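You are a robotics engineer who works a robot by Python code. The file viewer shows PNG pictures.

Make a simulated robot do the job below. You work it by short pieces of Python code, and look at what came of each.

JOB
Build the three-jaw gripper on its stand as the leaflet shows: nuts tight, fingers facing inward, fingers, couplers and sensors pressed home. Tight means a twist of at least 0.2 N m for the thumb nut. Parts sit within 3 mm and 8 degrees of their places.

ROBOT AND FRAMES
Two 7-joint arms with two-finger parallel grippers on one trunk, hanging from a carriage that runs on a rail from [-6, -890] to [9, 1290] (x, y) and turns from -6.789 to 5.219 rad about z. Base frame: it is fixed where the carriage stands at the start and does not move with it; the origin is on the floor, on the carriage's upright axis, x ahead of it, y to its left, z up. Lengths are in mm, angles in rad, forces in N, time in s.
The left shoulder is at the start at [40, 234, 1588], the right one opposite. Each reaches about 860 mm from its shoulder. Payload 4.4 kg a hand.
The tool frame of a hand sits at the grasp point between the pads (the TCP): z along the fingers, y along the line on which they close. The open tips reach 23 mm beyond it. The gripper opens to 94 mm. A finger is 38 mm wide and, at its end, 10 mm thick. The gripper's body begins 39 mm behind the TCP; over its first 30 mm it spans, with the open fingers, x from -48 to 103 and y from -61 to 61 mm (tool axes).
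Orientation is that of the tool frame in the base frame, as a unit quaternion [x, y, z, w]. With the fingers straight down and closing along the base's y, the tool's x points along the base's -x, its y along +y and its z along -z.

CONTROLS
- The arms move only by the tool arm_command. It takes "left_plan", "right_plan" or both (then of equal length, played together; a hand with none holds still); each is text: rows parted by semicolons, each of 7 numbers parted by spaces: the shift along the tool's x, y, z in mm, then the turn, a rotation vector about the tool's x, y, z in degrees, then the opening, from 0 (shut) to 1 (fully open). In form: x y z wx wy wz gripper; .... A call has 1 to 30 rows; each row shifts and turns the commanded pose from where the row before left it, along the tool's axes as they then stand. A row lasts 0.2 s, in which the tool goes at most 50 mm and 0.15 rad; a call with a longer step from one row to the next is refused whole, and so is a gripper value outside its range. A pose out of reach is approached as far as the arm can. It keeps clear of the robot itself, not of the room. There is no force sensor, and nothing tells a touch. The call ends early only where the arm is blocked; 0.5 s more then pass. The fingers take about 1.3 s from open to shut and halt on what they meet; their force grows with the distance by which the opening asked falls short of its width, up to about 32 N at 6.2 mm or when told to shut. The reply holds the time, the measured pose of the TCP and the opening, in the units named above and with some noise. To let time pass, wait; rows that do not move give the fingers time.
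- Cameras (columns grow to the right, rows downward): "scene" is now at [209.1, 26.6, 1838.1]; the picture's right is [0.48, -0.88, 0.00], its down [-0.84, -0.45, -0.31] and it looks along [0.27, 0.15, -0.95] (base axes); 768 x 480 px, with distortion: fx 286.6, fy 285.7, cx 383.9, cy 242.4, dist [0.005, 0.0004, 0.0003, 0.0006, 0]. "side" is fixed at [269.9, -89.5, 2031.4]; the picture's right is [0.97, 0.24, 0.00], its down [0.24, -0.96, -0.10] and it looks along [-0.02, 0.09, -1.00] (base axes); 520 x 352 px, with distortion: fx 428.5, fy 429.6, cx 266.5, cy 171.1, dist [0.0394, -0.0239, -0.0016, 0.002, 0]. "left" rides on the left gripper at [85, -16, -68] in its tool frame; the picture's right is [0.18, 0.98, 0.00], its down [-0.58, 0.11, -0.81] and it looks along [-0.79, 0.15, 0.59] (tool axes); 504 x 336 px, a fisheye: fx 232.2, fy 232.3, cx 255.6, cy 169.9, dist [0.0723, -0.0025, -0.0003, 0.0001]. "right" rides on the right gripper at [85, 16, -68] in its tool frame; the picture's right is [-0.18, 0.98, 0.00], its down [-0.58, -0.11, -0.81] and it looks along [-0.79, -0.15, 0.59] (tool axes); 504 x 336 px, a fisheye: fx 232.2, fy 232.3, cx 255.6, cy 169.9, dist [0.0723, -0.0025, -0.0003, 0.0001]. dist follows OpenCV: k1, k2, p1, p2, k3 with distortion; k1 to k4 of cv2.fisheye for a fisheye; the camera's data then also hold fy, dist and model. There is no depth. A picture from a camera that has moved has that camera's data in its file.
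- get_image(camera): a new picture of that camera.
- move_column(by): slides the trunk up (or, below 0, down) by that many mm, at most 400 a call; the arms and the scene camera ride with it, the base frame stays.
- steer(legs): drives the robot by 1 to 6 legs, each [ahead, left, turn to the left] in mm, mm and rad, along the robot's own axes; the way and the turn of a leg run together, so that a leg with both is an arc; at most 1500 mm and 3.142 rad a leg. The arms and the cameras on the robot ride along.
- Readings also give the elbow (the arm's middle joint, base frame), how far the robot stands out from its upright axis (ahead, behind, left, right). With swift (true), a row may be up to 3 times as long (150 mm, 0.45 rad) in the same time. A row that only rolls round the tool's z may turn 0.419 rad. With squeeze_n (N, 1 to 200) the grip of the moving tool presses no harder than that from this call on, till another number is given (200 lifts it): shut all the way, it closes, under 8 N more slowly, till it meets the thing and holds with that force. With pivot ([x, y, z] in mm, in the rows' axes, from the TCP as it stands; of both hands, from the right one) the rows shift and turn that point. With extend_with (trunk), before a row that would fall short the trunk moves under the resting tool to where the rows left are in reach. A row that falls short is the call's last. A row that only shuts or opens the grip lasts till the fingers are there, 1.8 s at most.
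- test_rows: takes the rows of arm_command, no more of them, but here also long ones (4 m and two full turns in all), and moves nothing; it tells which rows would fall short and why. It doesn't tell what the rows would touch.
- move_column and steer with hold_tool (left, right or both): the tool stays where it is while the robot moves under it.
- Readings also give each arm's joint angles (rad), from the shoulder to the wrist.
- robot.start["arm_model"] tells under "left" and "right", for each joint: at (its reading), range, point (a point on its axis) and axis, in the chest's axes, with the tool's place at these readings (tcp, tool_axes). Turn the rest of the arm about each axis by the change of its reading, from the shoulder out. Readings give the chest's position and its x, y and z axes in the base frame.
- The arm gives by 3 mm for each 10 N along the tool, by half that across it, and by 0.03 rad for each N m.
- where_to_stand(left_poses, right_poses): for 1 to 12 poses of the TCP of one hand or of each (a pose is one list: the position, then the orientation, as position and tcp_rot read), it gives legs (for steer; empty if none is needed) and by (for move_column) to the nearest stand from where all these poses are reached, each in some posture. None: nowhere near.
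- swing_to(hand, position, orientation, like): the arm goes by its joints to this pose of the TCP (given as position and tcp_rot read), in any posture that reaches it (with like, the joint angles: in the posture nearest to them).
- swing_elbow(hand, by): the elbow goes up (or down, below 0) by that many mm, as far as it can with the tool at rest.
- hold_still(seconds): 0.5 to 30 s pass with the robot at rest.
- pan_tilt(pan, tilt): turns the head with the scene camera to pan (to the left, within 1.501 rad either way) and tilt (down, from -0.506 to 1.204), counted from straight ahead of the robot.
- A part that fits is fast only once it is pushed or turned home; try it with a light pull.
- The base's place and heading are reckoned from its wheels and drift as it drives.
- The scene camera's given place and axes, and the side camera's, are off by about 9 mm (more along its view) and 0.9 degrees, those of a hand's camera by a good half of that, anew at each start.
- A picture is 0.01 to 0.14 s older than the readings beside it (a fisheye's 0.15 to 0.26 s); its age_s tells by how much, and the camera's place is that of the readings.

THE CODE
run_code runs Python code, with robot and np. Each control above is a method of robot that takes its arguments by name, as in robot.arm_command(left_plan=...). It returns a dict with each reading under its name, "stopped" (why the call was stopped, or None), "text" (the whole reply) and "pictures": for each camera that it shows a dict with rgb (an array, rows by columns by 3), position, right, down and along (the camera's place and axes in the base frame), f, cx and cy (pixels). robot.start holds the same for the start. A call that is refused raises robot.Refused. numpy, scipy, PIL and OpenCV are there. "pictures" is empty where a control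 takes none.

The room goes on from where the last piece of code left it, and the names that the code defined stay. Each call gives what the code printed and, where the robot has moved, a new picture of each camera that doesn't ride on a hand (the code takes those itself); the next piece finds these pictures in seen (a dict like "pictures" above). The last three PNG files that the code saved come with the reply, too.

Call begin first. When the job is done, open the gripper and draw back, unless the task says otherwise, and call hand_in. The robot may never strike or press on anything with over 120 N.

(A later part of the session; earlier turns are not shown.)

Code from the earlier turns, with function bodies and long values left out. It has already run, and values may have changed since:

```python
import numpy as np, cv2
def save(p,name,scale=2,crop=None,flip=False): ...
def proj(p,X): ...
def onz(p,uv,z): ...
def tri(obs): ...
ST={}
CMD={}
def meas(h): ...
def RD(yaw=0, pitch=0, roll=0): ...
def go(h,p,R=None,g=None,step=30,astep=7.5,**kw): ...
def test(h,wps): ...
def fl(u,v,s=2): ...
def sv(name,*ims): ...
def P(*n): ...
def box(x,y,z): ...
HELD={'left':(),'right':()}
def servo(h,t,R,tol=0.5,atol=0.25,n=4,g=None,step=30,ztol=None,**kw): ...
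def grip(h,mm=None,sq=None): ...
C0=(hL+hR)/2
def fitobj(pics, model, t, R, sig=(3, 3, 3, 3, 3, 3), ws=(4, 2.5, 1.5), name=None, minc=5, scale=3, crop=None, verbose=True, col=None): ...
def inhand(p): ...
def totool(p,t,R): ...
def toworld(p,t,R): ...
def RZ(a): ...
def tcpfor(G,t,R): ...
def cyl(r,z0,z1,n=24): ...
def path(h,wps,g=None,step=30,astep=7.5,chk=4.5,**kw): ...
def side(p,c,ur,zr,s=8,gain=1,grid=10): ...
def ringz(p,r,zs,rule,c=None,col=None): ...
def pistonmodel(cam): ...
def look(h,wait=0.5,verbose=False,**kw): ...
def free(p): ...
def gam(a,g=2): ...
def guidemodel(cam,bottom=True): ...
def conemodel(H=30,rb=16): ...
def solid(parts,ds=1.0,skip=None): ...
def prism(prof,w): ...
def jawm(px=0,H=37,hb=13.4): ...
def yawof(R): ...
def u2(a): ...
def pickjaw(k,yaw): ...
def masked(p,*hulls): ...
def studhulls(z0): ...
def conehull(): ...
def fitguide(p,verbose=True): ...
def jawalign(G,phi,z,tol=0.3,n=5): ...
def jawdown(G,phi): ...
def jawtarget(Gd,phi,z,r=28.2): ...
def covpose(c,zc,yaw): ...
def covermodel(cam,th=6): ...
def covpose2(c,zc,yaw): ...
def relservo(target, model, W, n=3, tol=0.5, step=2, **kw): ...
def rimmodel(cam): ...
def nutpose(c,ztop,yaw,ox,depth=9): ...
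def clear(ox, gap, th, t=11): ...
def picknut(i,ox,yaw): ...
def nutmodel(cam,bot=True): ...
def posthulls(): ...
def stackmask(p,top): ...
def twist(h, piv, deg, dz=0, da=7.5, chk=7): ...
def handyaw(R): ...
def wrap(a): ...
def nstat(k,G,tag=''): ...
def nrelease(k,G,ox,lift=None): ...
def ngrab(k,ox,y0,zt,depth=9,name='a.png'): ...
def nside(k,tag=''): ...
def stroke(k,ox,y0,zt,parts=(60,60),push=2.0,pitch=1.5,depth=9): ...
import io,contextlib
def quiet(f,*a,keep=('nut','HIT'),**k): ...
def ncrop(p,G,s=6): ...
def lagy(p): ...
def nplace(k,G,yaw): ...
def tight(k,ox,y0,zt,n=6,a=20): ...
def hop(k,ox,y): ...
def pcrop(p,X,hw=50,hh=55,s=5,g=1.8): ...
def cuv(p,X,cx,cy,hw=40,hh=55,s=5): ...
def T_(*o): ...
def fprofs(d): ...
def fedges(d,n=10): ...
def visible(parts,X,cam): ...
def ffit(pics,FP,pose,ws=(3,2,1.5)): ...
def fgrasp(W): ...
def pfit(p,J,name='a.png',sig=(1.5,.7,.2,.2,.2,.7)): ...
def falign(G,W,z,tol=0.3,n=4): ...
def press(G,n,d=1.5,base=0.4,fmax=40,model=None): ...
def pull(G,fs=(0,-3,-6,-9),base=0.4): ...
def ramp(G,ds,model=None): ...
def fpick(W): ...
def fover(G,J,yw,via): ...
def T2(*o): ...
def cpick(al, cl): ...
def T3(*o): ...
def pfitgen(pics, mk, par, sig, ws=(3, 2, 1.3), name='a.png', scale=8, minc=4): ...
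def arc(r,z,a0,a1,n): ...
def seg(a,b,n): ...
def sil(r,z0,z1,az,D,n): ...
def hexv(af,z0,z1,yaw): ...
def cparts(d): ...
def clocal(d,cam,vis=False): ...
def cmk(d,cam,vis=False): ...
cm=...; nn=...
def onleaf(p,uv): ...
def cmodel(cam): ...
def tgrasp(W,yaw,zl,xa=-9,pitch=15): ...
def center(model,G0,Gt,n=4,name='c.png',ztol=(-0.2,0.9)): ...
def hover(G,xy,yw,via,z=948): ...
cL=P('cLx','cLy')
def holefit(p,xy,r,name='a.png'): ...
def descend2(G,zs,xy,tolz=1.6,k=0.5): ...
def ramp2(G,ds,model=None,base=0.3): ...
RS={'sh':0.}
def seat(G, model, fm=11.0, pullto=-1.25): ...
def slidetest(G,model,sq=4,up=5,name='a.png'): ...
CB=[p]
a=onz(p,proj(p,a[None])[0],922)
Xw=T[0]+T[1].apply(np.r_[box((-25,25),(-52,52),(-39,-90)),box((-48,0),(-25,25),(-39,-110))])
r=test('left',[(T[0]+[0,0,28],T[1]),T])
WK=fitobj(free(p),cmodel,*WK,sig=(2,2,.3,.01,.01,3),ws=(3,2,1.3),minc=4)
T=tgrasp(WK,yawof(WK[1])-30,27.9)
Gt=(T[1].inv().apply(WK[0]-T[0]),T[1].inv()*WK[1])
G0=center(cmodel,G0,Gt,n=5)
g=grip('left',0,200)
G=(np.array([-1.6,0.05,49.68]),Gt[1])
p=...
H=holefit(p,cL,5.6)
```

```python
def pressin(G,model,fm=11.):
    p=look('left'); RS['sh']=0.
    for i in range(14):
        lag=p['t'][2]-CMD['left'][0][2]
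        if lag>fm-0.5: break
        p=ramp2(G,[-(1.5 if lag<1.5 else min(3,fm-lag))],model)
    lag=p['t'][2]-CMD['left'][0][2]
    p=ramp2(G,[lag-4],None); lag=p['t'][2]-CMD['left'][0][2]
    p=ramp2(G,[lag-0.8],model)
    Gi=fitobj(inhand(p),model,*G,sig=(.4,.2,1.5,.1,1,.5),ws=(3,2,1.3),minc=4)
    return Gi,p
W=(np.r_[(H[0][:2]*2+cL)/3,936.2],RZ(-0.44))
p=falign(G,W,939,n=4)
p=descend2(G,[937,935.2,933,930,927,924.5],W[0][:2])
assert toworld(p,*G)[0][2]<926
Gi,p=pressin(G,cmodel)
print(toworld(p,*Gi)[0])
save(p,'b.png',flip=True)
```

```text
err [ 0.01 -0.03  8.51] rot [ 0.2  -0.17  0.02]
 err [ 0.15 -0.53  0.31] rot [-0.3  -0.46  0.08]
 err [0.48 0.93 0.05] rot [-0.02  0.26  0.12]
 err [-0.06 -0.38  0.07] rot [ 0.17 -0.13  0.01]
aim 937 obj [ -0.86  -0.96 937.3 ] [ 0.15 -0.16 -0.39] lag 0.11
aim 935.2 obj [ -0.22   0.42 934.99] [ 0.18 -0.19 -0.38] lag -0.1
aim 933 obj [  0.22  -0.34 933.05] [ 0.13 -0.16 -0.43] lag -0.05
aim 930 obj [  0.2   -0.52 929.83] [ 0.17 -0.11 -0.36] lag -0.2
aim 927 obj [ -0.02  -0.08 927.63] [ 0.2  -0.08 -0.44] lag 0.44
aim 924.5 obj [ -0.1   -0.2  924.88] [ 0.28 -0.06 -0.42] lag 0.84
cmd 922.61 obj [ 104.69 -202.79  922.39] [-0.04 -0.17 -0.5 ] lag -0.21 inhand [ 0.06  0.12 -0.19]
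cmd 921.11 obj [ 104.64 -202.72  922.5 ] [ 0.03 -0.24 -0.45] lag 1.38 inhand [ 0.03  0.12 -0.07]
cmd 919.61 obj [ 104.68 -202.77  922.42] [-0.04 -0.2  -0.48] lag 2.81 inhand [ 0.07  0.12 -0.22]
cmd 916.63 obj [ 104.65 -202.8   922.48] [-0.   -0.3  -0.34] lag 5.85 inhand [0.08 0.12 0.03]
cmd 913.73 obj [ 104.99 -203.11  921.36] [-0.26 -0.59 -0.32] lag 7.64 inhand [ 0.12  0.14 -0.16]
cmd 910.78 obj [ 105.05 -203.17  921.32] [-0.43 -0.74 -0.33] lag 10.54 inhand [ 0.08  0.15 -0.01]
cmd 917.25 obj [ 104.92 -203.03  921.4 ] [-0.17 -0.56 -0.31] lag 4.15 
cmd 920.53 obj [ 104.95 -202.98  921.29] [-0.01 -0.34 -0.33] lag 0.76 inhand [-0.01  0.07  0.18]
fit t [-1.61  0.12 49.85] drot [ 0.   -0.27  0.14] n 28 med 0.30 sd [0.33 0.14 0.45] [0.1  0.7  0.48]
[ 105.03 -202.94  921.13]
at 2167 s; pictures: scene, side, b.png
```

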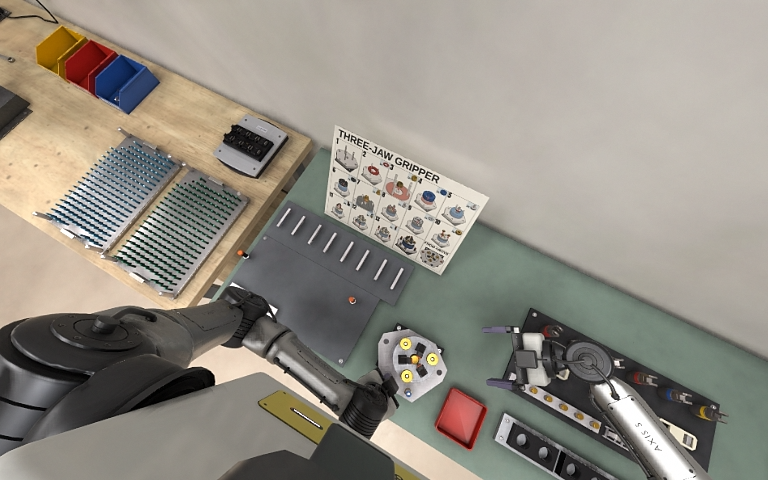

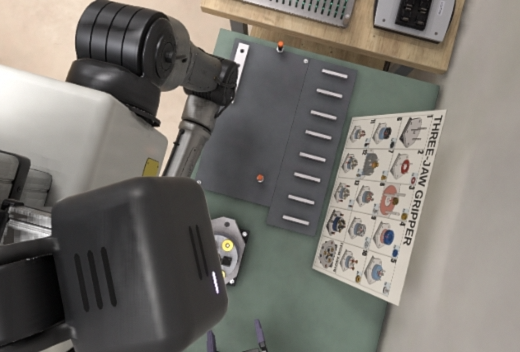

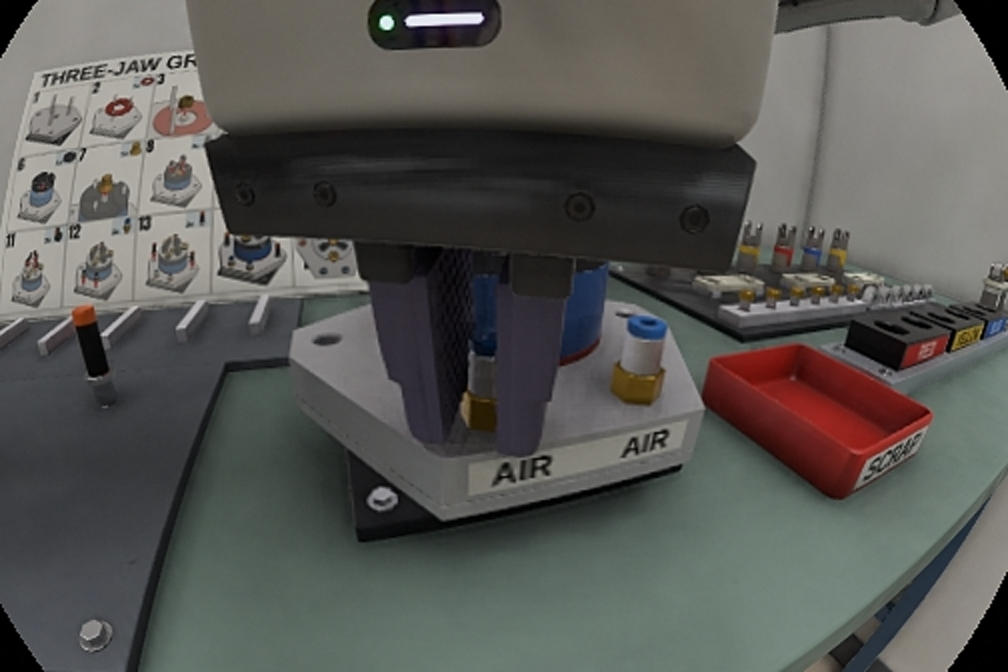

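```python
G=(G[0]+G[1].apply([0,0,1.15]),G[1])
p=slidetest(G,cmodel,sq=2.5)
```

```text
gap 13.2
hand rose 3.80 gap 13.4
at 2171 s; pictures: scene, side, a.png
```

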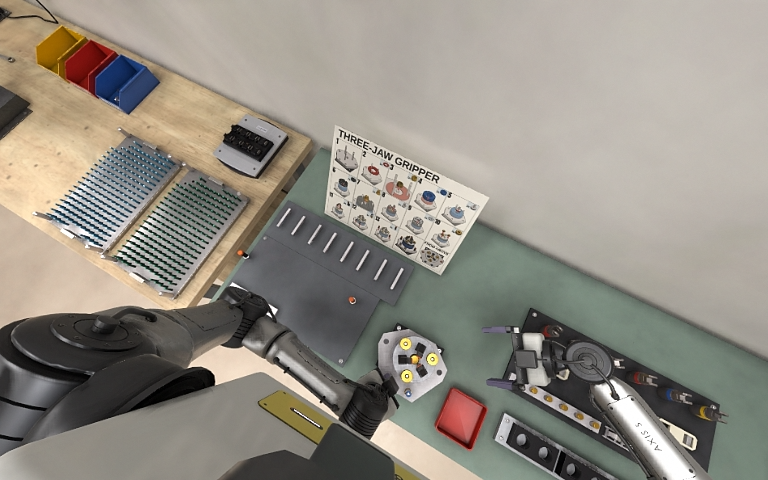

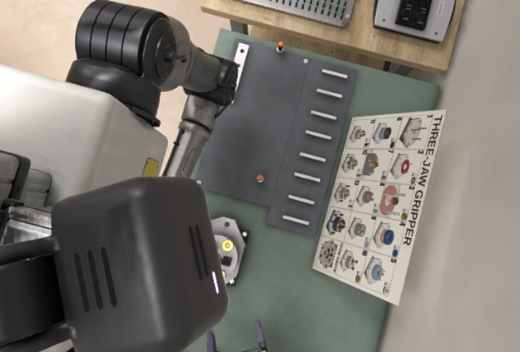

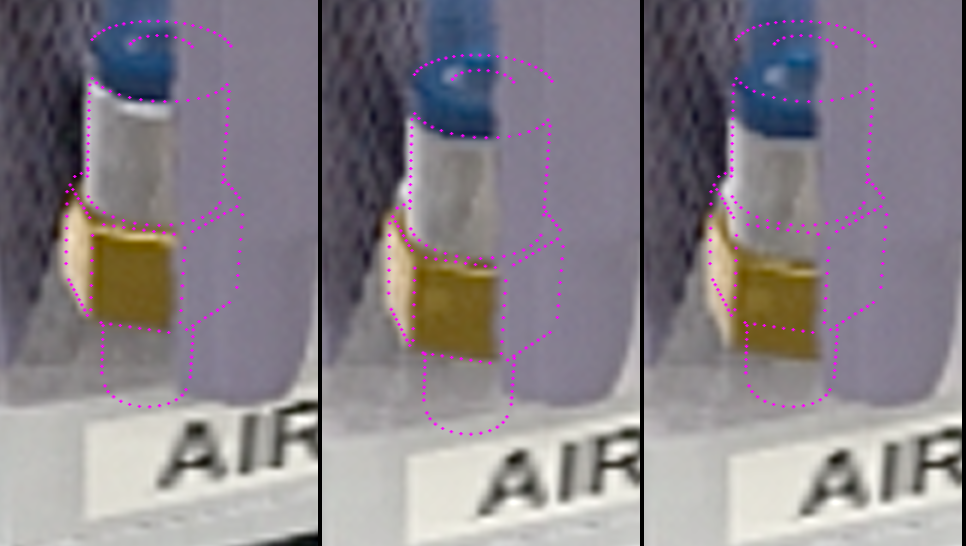

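```python
grip('left',30,200); HELD['left']=()
out=np.r_[(cL-C0)/np.linalg.norm(cL-C0),0]
go('left',CMD['left'][0]+out*6+[0,0,30],step=6,chk=7)
p=look('left'); KL=fitobj(free(p),cmodel,np.r_[cL,922.2],RZ(-0.44),sig=(1,1,1,1,1,3),ws=(2,1.3),minc=4); save(p,'c.png',flip=True)
go('left',CMD['left'][0]+out*20+[0,0,15],step=10,chk=7)
wp=[(np.r_[100,-70,1020.],RD(-20,10)),(np.r_[225,-17,985.],RD(0,15))]
r=test('left',wp); print(r); assert 'every row' in str(r)
path('left',wp,g=70/94,chk=7)
SA=[]
for y in (0,-70,-150):
    c=np.r_[np.array([235,-17])-u2(y)[:2]*12,982]
    go('left',c,RD(y,15),chk=7); p=look('left'); SA.append(p); print(p['t'],p.get('sd'))
sv('a.png',*[pcrop(p,(235,-17,917),30,55,7) for p in SA])
```

```text
gap 29.6
fit t [ 104.52 -203.02  922.86] drot [-0.49 -1.36 -2.03] n 166 med 0.25 sd [0.39 0.2  0.37] [0.34 0.45 1.14]
every row is in reach
[221.75 -16.64 981.39] [0.17 0.21 0.2  0.22 0.18 0.18]
[231.63  -4.71 981.93] [0.31 0.19 0.11 0.19 0.16 0.15]
[246.86 -10.16 982.72] [0.4  0.28 0.18 0.19 0.18 0.21]
at 2185 s; pictures: scene, side, c.png, a.png
```

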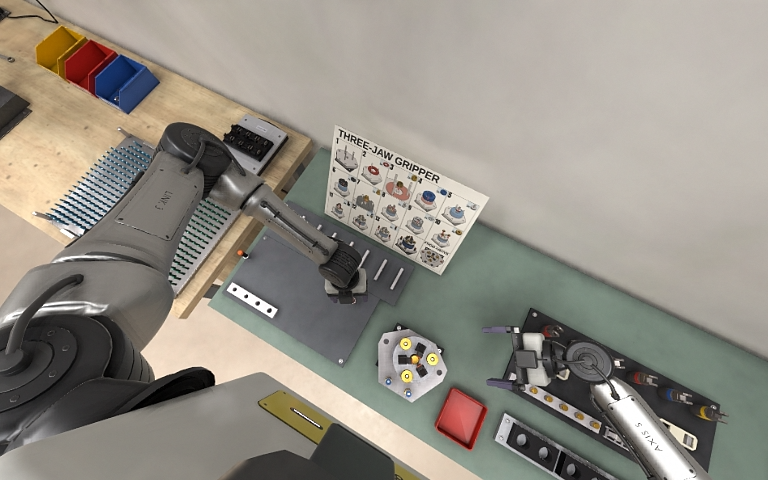

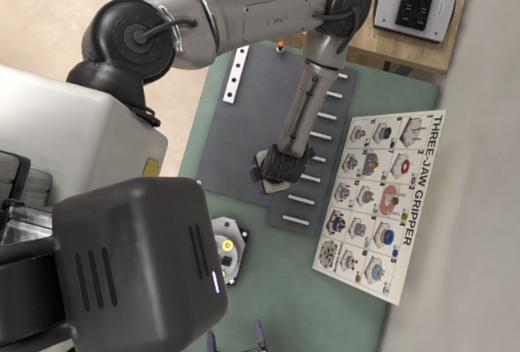

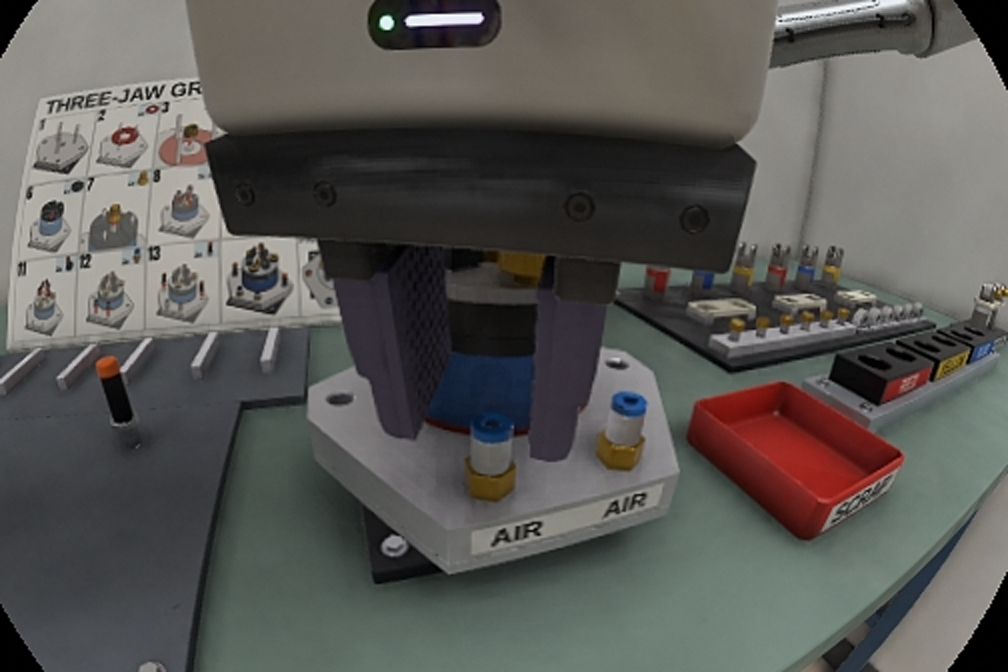

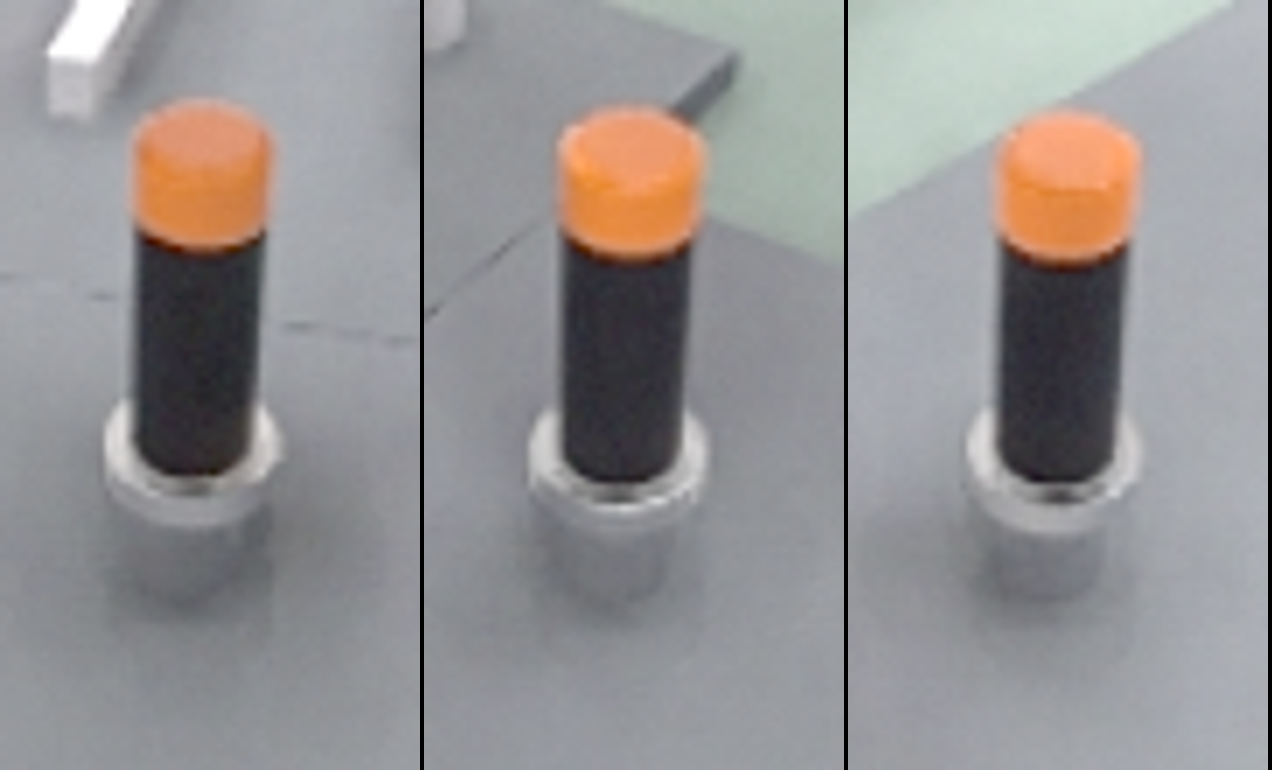

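```python
X0=(235,-17,917)
def T4(*o): return tri([(SA[i],cuv(SA[i],X0,x-424*i,y,30,55,7)) for i,x,y in o])
top=T4((0,203,146),(1,633,153),(2,1068,157)); fc=T4((0,193,445),(1,620,455),(2,1054,457)); print(top,fc)
def sparts(d): return [cyl(d['rs']-.05,0,d['z1'],32),cyl(d['rf']-.05,d['z1'],d['z2'],32),cyl(d['rb']-.05,d['z2'],d['z3'],32),cyl(d['rc']-.05,d['z3'],d['z4'],32)]
def slocal(d,cam,vis=False):
    az=np.degrees(np.arctan2(cam[1],cam[0])); D=np.hypot(*cam[:2])
    L=[arc(d['rs']-.3,d['z0'],az-75,az+75,12),arc(d['rf'],d['z1'],az-80,az+80,20),arc(d['rf'],d['z2'],az+95,az+265,24),arc(d['rb'],d['z2'],az-75,az+75,16),arc(d['rc'],d['z3'],az-70,az+70,16),arc(d['rc'],d['z4'],az+100,az+260,20)]
    L+=sil(d['rs'],2,d['z1'],az,D,12)+sil(d['rb'],d['z2']+2,d['z3'],az,D,24)+sil(d['rc'],d['z3'],d['z4'],az,D,6)
    X=np.concatenate([l[0] for l in L]);T=np.concatenate([l[1] for l in L])
    return X,T,(visible(sparts(d),X,cam) if vis else None)
def smk(d,cam,vis=False):
    o=np.array([d['x'],d['y'],888.2]); X,T,v=slocal(d,cam-o,vis); return X+o,T,v
SP0=dict(x=top[0][0],y=top[0][1],z0=1.,rs=5.9,z1=fc[0][2]-888.2-3,rf=8.8,z2=fc[0][2]-888.2,rb=6.,z3=top[0][2]-888.2-7.5,rc=6.,z4=top[0][2]-888.2)
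SP1=pfitgen([free(p) for p in SA],smk,SP0,dict(z1=2,z2=2,z3=2),scale=7,minc=3)
print(SP1)
```

```text
(array([235.24, -16.25, 945.13]), array([0.05, 0.04, 0.02])) (array([235.42, -16.37, 906.85]), array([0.29, 0.23, 0.25]))
med 0.12407256642828846
{'x': 235.34, 'y': -16.25, 'z0': 1.0, 'rs': 6.02, 'z1': 16.02, 'rf': 8.86, 'z2': 20.5, 'rb': 6.25, 'z3': 50.04, 'rc': 6.31, 'z4': 57.66}
at 2185 s; pictures: a.png
```

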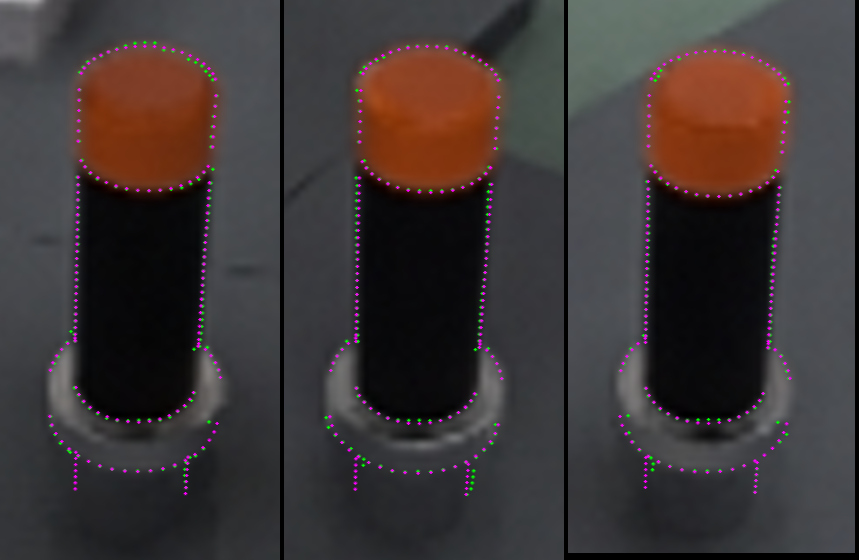

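```python
SD=dict(SP1)
def smodel(cam):
    X,T,v=slocal(SD,cam,True); return X[v],T[v]
def spick(W,yaw):
    T=tgrasp(W,yaw,34,xa=-8)
    r=test('left',[(T[0]+[0,0,40],T[1]),T]); print(r); assert 'every row' in str(r)
    go('left',T[0]+[0,0,40],T[1],g=40/94,chk=7)
    p=look('left')
    W=fitobj(free(p),smodel,*W,sig=(2,2,.3,.01,.01,.01),ws=(4,2.5,1.3),minc=4)
    T=tgrasp(W,yaw,34,xa=-8)
    p=servo('left',*T,n=2,step=6)
    G0=fitobj(inhand(p),smodel,*totool(p,*W),sig=(1.5,1.5,1,.2,.2,.01),ws=(3,2,1.3),minc=4,name='c.png',scale=6)
    Gt=(T[1].inv().apply(W[0]-T[0]),T[1].inv()*W[1])
    G0=center(smodel,G0,Gt,n=5,ztol=(-1,1.5)); print(G0[0]-Gt[0])
    assert abs(G0[0][1])<0.75
    grip('left',21,200); grip('left',0,6); g=grip('left',0,200)
    assert 10<g<14
    go('left',CMD['left'][0]+[0,0,35],step=8,chk=7)
    p=look('left')
    G=fitobj(inhand(p),smodel,G0[0]*[1,0,1],Gt[1],sig=(.6,.4,.3,.2,.7,.01),ws=(2,1.3),minc=4,name='a.png',scale=6)
    HELD['left']=(G[0]+G[1].apply(cyl(9.5,0,58)),)
    return G,G0,Gt
G,G0,Gt=spick((np.r_[235.34,-16.25,888.2],RZ(-90)),-90)
```

```text
every row is in reach
fit t [235.16 -16.88 887.88] drot [ 0.  0. -0.] n 142 med 0.13 sd [0.06 0.25 0.22] [0.01 0.01 0.01]
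 servo left err [ 0.02  1.28 -0.72] rot [-0.07 -0.39  0.15] sd [0.35 0.39 0.12]
 servo left err [ 0.22 -0.33  0.12] rot [-0.18  0.05  0.2 ] sd [0.35 0.38 0.13]
fit t [ 0.92 -0.54 55.57] drot [ 0.17  0.06 -0.  ] n 141 med 0.17 sd [0.24 0.1  0.24] [0.14 0.19 0.01]
fit t [ 1.32  0.5  55.47] drot [ 0.03  0.07 -0.01] n 137 med 0.20 sd [0.23 0.1  0.22] [0.14 0.19 0.2 ]
fit t [ 1.31  0.45 55.44] drot [ 0.02  0.07 -0.01] n 134 med 0.20 sd [0.24 0.11 0.23] [0.14 0.19 0.2 ]
fit t [ 0.86 -0.56 55.59] drot [ 0.13  0.06 -0.04] n 145 med 0.17 sd [0.22 0.1  0.22] [0.14 0.19 0.2 ]
fit t [ 0.85 -0.56 55.61] drot [ 0.06  0.06 -0.01] n 144 med 0.18 sd [0.22 0.1  0.22] [0.14 0.19 0.2 ]
fit t [ 1.33  0.37 55.48] drot [-0.04  0.06  0.01] n 136 med 0.20 sd [0.23 0.1  0.22] [0.14 0.19 0.2 ]
[0.53 0.37 0.23]
gap 20.4
gap 12.6
gap 12.0
fit t [ 1.08  0.27 55.4 ] drot [-0.02  0.16  0.  ] n 22 med 0.16 sd [0.33 0.14 0.28] [0.2  0.65 0.01]
at 2203 s; pictures: scene, side, c.png, a.png
```

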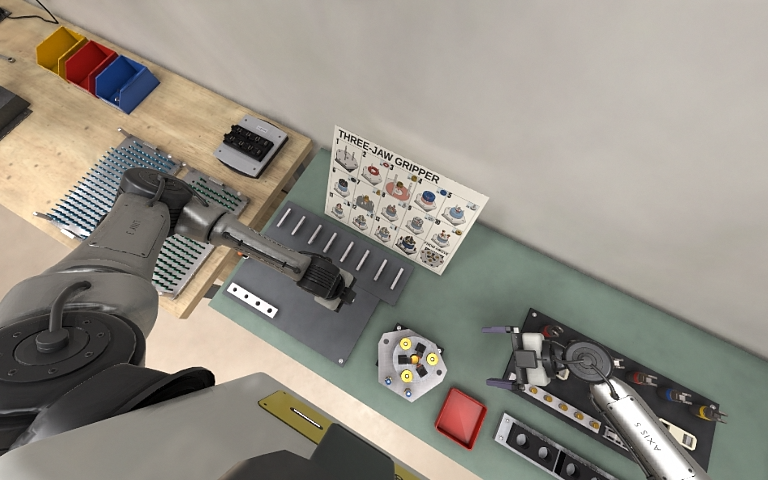

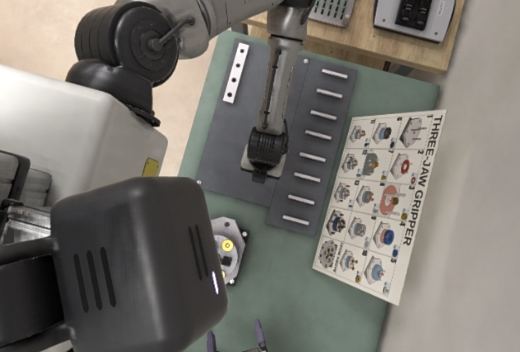

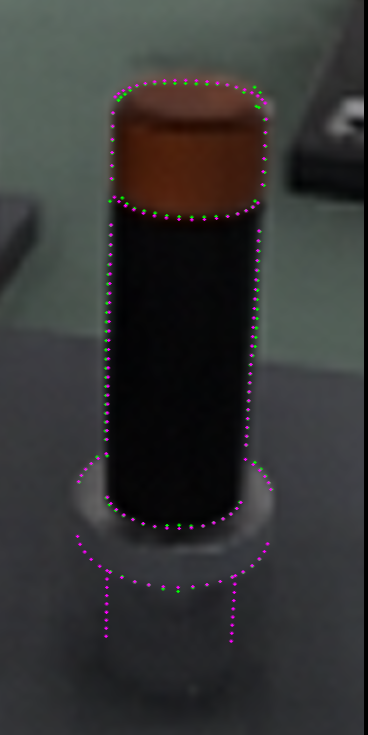

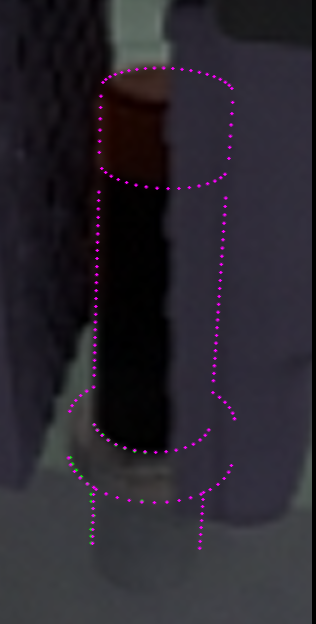

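```python
G=(np.array([1.2,0.1,55.45]),Gt[1])
hL=P('hLx','hLy'); hR=P('hRx','hRy')
p=hover(G,hL,-90.44,[(np.r_[220,-40,1015.],RD(-90,15))])
print(handyaw(p['Rw']))
H=holefit(p,hL,6.6); print(H[0][:2]-hL)
Gx=fitobj(inhand(p),smodel,*G,sig=(.6,.4,.2,.2,.7,.01),ws=(2,1.3),minc=4)
save(p,'b.png',flip=True)
```

```text
every row is in reach
 servo left err [ 0.83 -0.58  1.81] rot [-0.02  0.22  0.16] sd [0.11 0.15 0.16]
 servo left err [ 0.52  0.34 -0.2 ] rot [0.07 0.25 0.08] sd [0.11 0.14 0.15]
-90.29382637339131
fit t [ 184.01 -153.35  936.2 ] drot [-0.  0.  0.] n 35 med 0.15 sd [0.12 0.14 0.05] [0.01 0.01 0.01]
[0.12 0.03]
fit t [ 1.09  0.11 55.43] drot [-0.02  0.08  0.  ] n 23 med 0.15 sd [0.31 0.13 0.19] [0.19 0.64 0.01]
at 2207 s; pictures: scene, side, a.png, b.png
```

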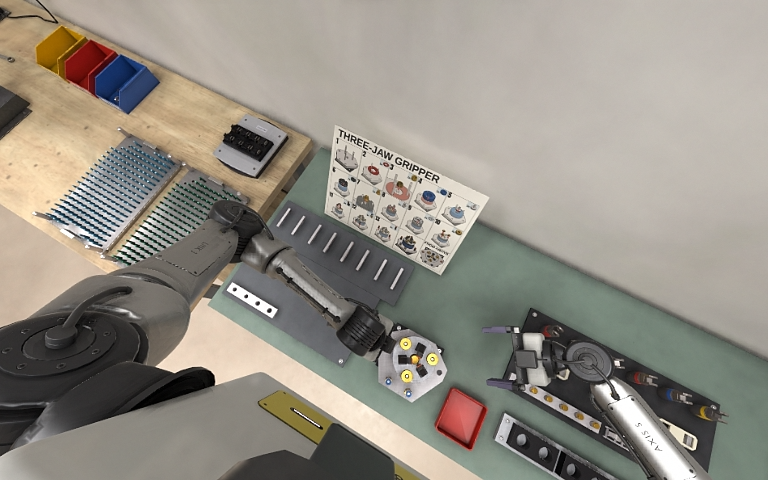

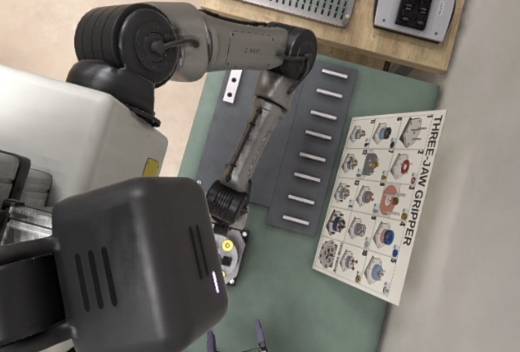

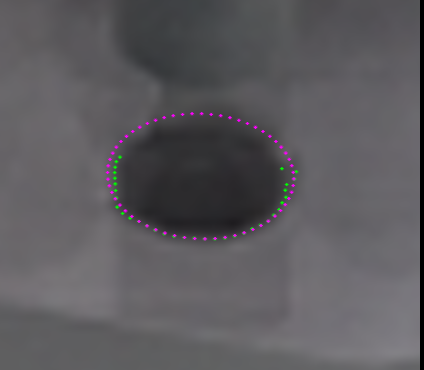

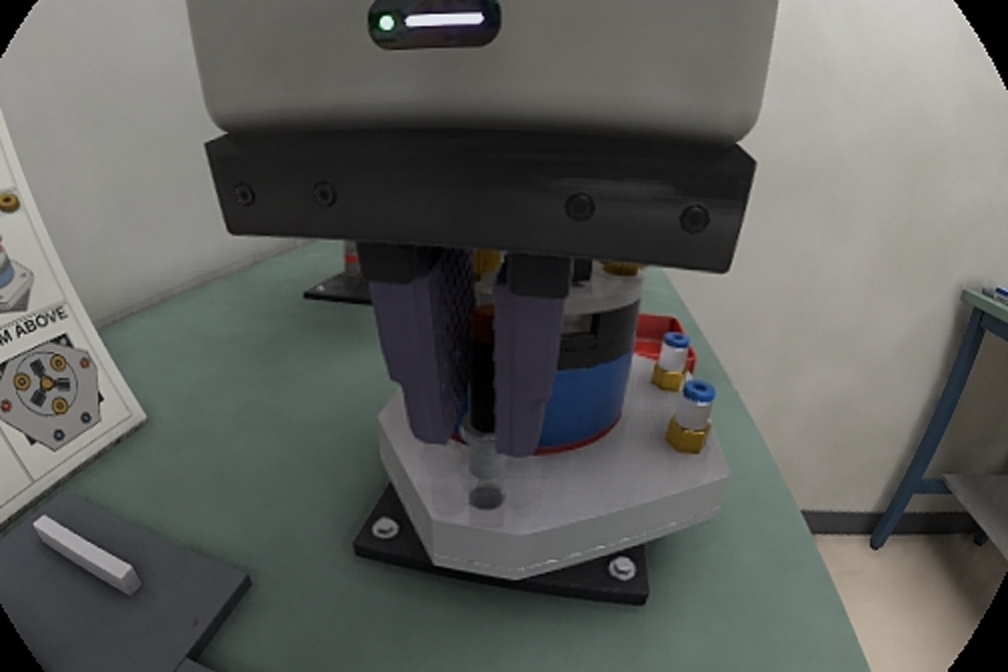

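```python
def spress(G,fm=9.5):
    p=look('left'); RS['sh']=0.
    for i in range(14):
        lag=p['t'][2]-CMD['left'][0][2]
        if lag>fm-0.5 or toworld(p,*G)[0][2]<918.8: break
        p=ramp2(G,[-1.5],None)
    lag=p['t'][2]-CMD['left'][0][2]
    if lag>4.5: p=ramp2(G,[lag-3.5],None); lag=p['t'][2]-CMD['left'][0][2]
    p=ramp2(G,[lag-0.8],None)
    return p
W=(np.r_[(H[0][:2]*2+hL)/3,936.2],RZ(-90.44))
p=falign(G,W,939,n=4)
p=descend2(G,[937,935.2,933,930,926.5,923],W[0][:2])
assert toworld(p,*G)[0][2]<924.7
p=spress(G)
save(p,'b.png',flip=True)
```

```text
err [-0.39  0.24  8.79] rot [0.06 0.26 0.08]
 err [-0.23  0.59 -0.09] rot [ 0.27 -0.18  0.14]
 err [ 0.45 -0.27 -0.04] rot [-0.16 -0.43 -0.37]
 err [ 0.    0.22 -0.25] rot [0.04 0.24 0.09]
aim 937 obj [ -0.81  -0.46 937.67] [ -0.26   0.07 -90.34] lag 0.09
aim 935.2 obj [  0.1    0.2  934.64] [ -0.21   0.05 -90.31] lag -0.47
aim 933 obj [  0.13  -0.19 933.5 ] [ -0.26   0.02 -90.35] lag 0.02
aim 930 obj [  0.13  -0.25 929.74] [ -0.25   0.05 -90.32] lag -0.24
aim 926.5 obj [  0.13  -0.3  926.22] [ -0.26   0.14 -90.34] lag -0.49
aim 923 obj [  0.28  -0.13 923.75] [ -0.19   0.1  -90.3 ] lag 0.25
cmd 921.99 obj [ 184.39 -153.53  921.53] [ -0.24   0.15 -90.38] lag -0.45 
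cmd 920.54 obj [ 184.15 -153.73  920.35] [ -0.12  -0.07 -90.39] lag -0.19 
cmd 919.05 obj [ 184.1  -153.76  920.3 ] [ -0.12  -0.1  -90.38] lag 1.25 
cmd 917.55 obj [ 184.1  -153.77  920.34] [ -0.12  -0.13 -90.39] lag 2.79 
cmd 916.06 obj [ 184.12 -153.82  920.3 ] [ -0.11  -0.16 -90.45] lag 4.24 
cmd 914.57 obj [ 184.06 -153.93  920.24] [ -0.12  -0.18 -90.42] lag 5.67 
cmd 913.08 obj [ 184.1  -154.02  920.21] [ -0.12  -0.25 -90.47] lag 7.13 
cmd 911.62 obj [ 183.96 -154.35  920.02] [ -0.21  -0.42 -90.39] lag 8.40 
cmd 910.15 obj [ 184.01 -154.45  920.12] [ -0.23  -0.53 -90.53] lag 9.98 
cmd 916.62 obj [ 184.   -154.45  920.12] [ -0.23  -0.5  -90.49] lag 3.50 
cmd 919.29 obj [ 183.98 -154.22  920.24] [ -0.17  -0.4  -90.44] lag 0.95
at 2235 s; pictures: scene, side, b.png
```

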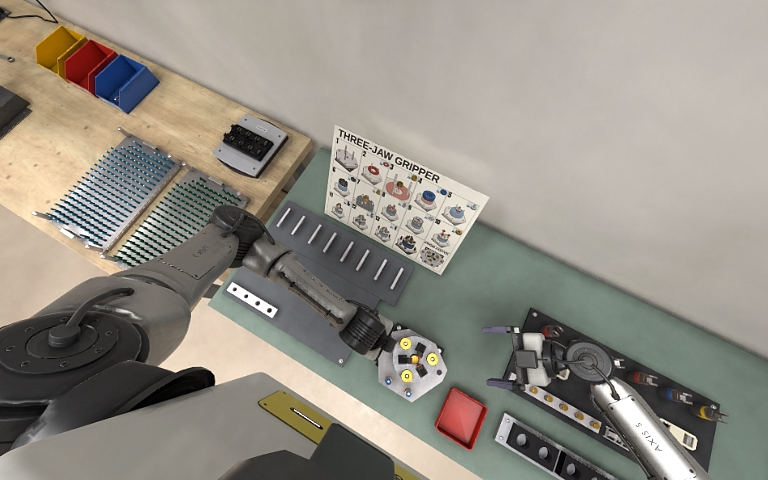

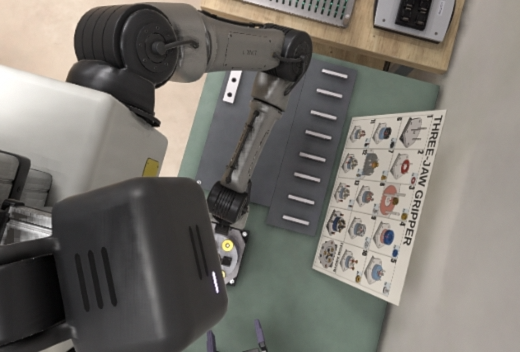

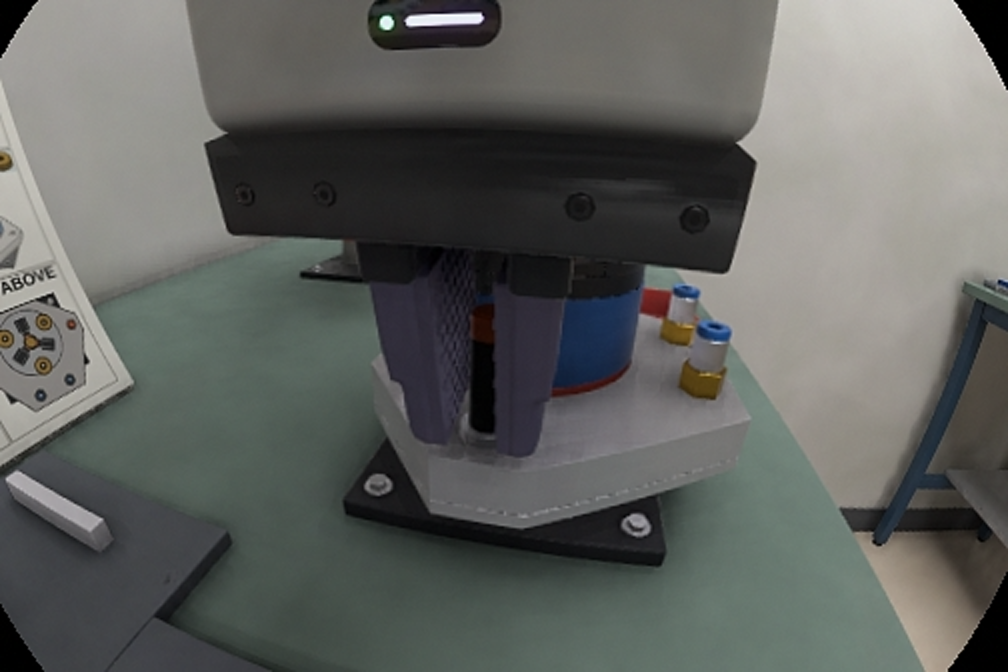

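```python
p=slidetest(G,smodel,sq=2)
```

```text
gap 12.4
hand rose 3.86 gap 12.6
at 2239 s; pictures: scene, side, a.png
```

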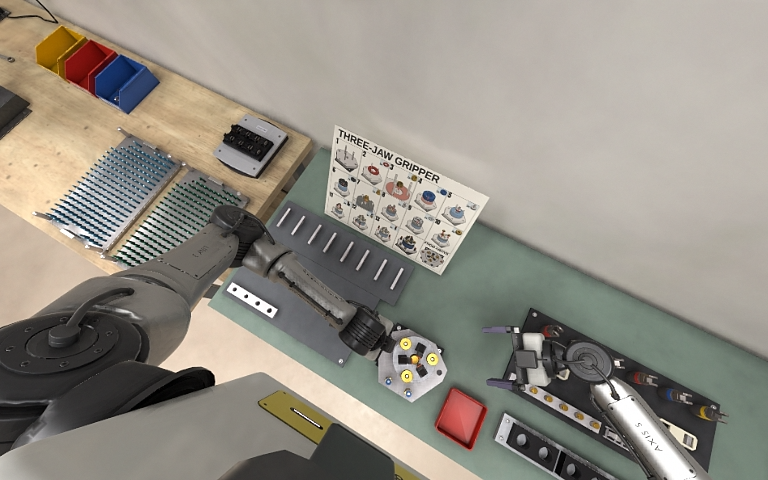

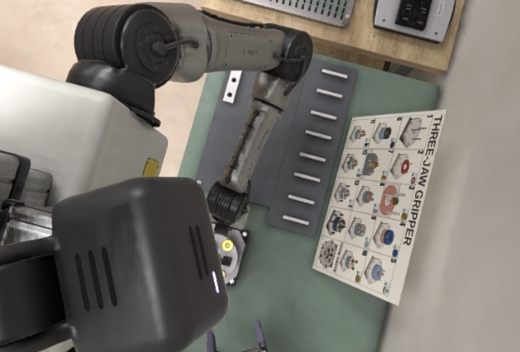

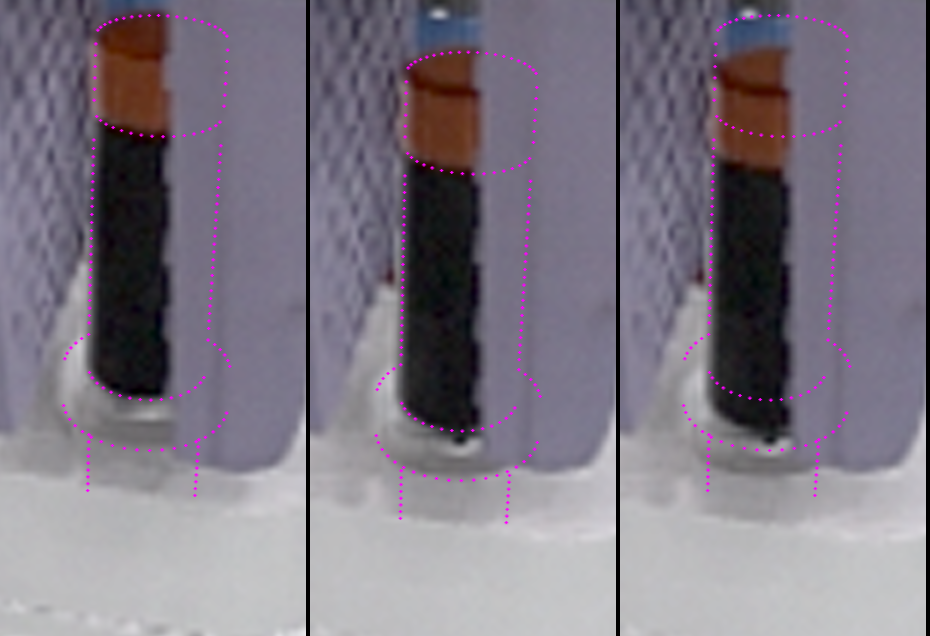

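```python
grip('left',30,200); HELD['left']=()
go('left',CMD['left'][0]+[0,6,36],step=6,chk=7)
p=look('left'); SL=fitobj(free(p),smodel,np.r_[hL,920.2],RZ(-90),sig=(1,1,1,1,1,.01),ws=(2,1.3),minc=4); save(p,'c.png',flip=True)
go('left',CMD['left'][0]+[0,30,12],step=10,chk=7)
print(CMD['right'][0],meas('right')[0])
wr=[(CMD['right'][0]+[65,-85,35],CMD['right'][1])]
r=test('right',wr); print(r); assert 'every row' in str(r)
path('right',wr,step=15,chk=8)
wp=[(np.r_[200,50,1030.],RD(-40,15)),(np.r_[200,250,1010.],RD(30,15)),(np.r_[197,325,985.],RD(45,15))]
r=test('left',wp); print(r); assert 'every row' in str(r)
path('left',wp,g=40/94,chk=7)
p=look('left'); print(p['t'],p.get('sd')); save(p,'b.png',flip=True)
```

```text
gap 29.9
fit t [ 184.36 -153.91  919.95] drot [ 0.45 -0.4   0.  ] n 138 med 0.26 sd [0.16 0.35 0.4 ] [0.46 0.24 0.01]
[ 279.61 -376.13 1074.87] [ 277.9 -375.2 1075.6]
every row is in reach
every row is in reach
[198.22 325.33 986.46] [0.53 0.3  0.33 0.23 0.2  0.18]
at 2251 s; pictures: scene, side, c.png, b.png
```

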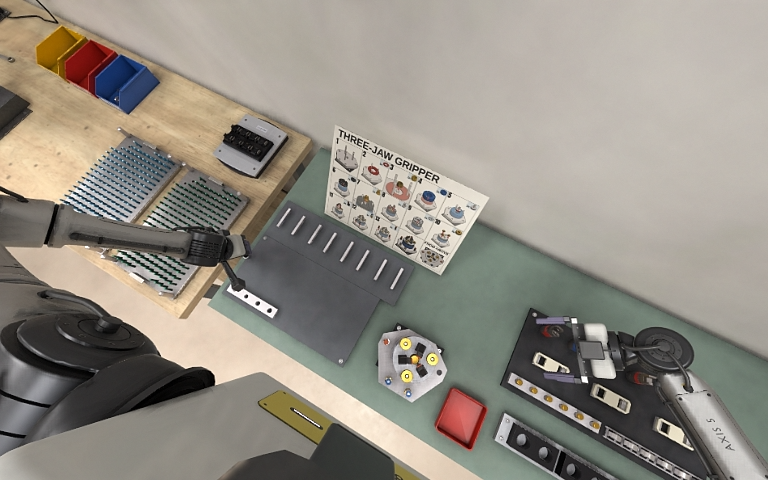

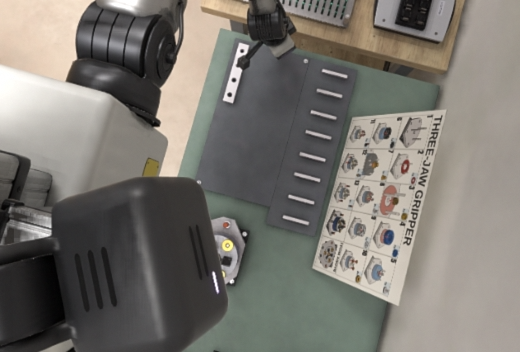

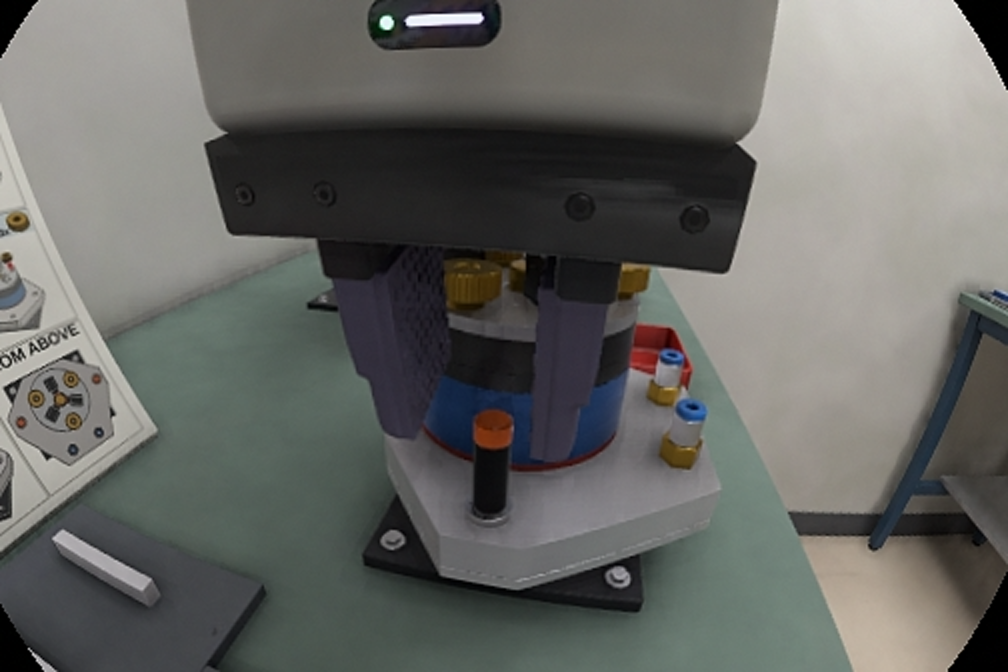

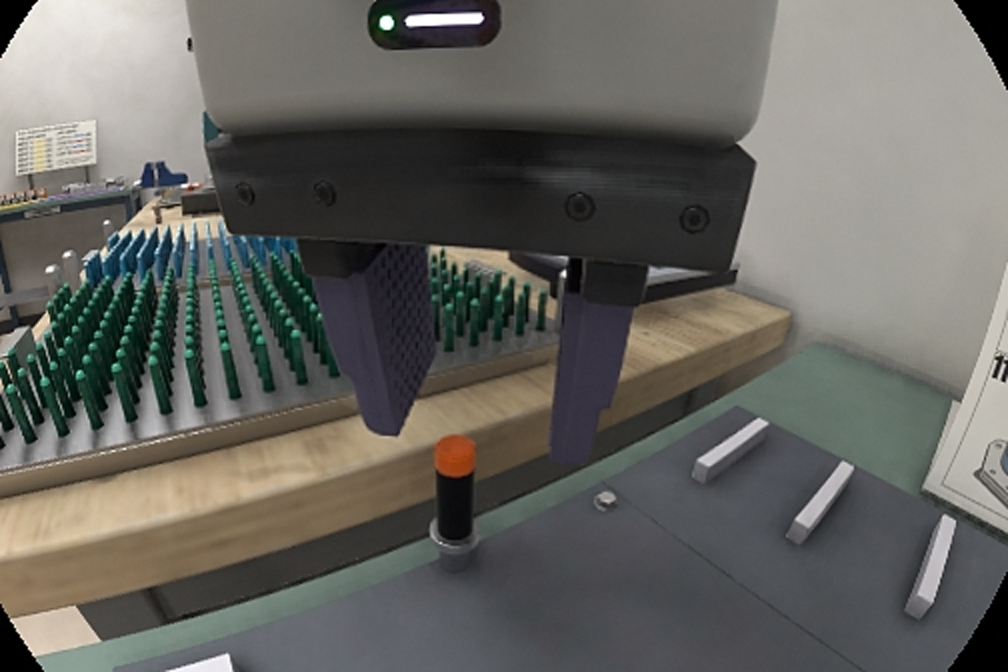

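```python
print(ST['left_elbow'])
a=onz(p,fl(455,446),945.3); print(a)
WS=fitobj(free(p),smodel,np.r_[a[:2],888.2],RZ(45),sig=(3,3,.3,.01,.01,.01),ws=(4,2.5,1.3),minc=4)
G,G0,Gt=spick(WS,45)
for yw in (90,80,75,70,60):
    T=tcpfor(G,np.r_[hR,920.],RZ(yw))
    print(yw,str(test('left',[(np.r_[190,250,1020.],RD(45,15)),(np.r_[170,-40,1090.],RD(45,15)),(np.r_[175,-150,1135.],RD(50,15)),(np.r_[183,-330,1135.],T[1]),(T[0]+[0,-25,45],T[1]),T]))[:200])
```

```text
[49.8, 436.3, 1413.4]
[197.16 337.89 945.3 ]
fit t [196.89 337.7  888.05] drot [ 0. -0. -0.] n 146 med 0.17 sd [0.13 0.21 0.22] [0.01 0.01 0.01]
every row is in reach
fit t [197.33 337.84 887.84] drot [ 0.  0. -0.] n 142 med 0.20 sd [0.15 0.21 0.22] [0.01 0.01 0.01]
 servo left err [2.32 0.07 1.02] rot [-0.16 -0.13 -0.29] sd [0.11 0.26 0.28]
 servo left err [-0.31  0.5  -0.46] rot [0.25 0.21 0.25] sd [0.11 0.26 0.28]
fit t [ 0.4  -0.98 54.64] drot [ 0.01  0.05 -0.  ] n 154 med 0.15 sd [0.24 0.09 0.23] [0.12 0.18 0.01]
fit t [ 1.35  0.36 55.44] drot [ 0.06  0.02 -0.01] n 153 med 0.20 sd [0.22 0.09 0.21] [0.13 0.19 0.2 ]
fit t [ 0.74 -0.12 55.4 ] drot [ 0.03  0.05 -0.01] n 152 med 0.18 sd [0.22 0.09 0.22] [0.13 0.18 0.2 ]
[-0.06 -0.12  0.16]
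gap 20.8
gap 12.6
gap 11.6
fit t [ 0.61  0.26 55.33] drot [-0.    0.16  0.  ] n 21 med 0.13 sd [0.33 0.14 0.28] [0.2  0.65 0.01]
90 left hand would fall short: row 3, 4, 5, 6 (row 3: joint 6, 7 at its end (1 is at the shoulder); short by 31.0 mm and 0.035 rad; the last pose is in reach with the trunk moved by -50.0 mm; with extend
80 left hand would fall short: row 3, 4, 5, 6 (row 3: joint 6, 7 at its end (1 is at the shoulder); short by 31.0 mm and 0.035 rad; the last pose is in reach with the trunk moved by -100.0 mm; with exten
75 left hand would fall short: row 3, 4, 5, 6 (row 3: joint 6, 7 at its end (1 is at the shoulder); short by 31.0 mm and 0.035 rad; the last pose is in reach with the trunk moved by -100.0 mm; with exten
70 left hand would fall short: row 3, 4, 5, 6 (row 3: joint 6, 7 at its end (1 is at the shoulder); short by 31.0 mm and 0.035 rad; the last pose is in reach with the trunk moved by -50.0 mm; with extend
60 left hand would fall short: row 3, 4, 5 (row 3: joint 6, 7 at its end (1 is at the shoulder); short by 31.0 mm and 0.035 rad; another posture of the arm reaches the last pose; with extend_with the rob
at 2264 s; pictures: scene, side, c.png, a.png
```

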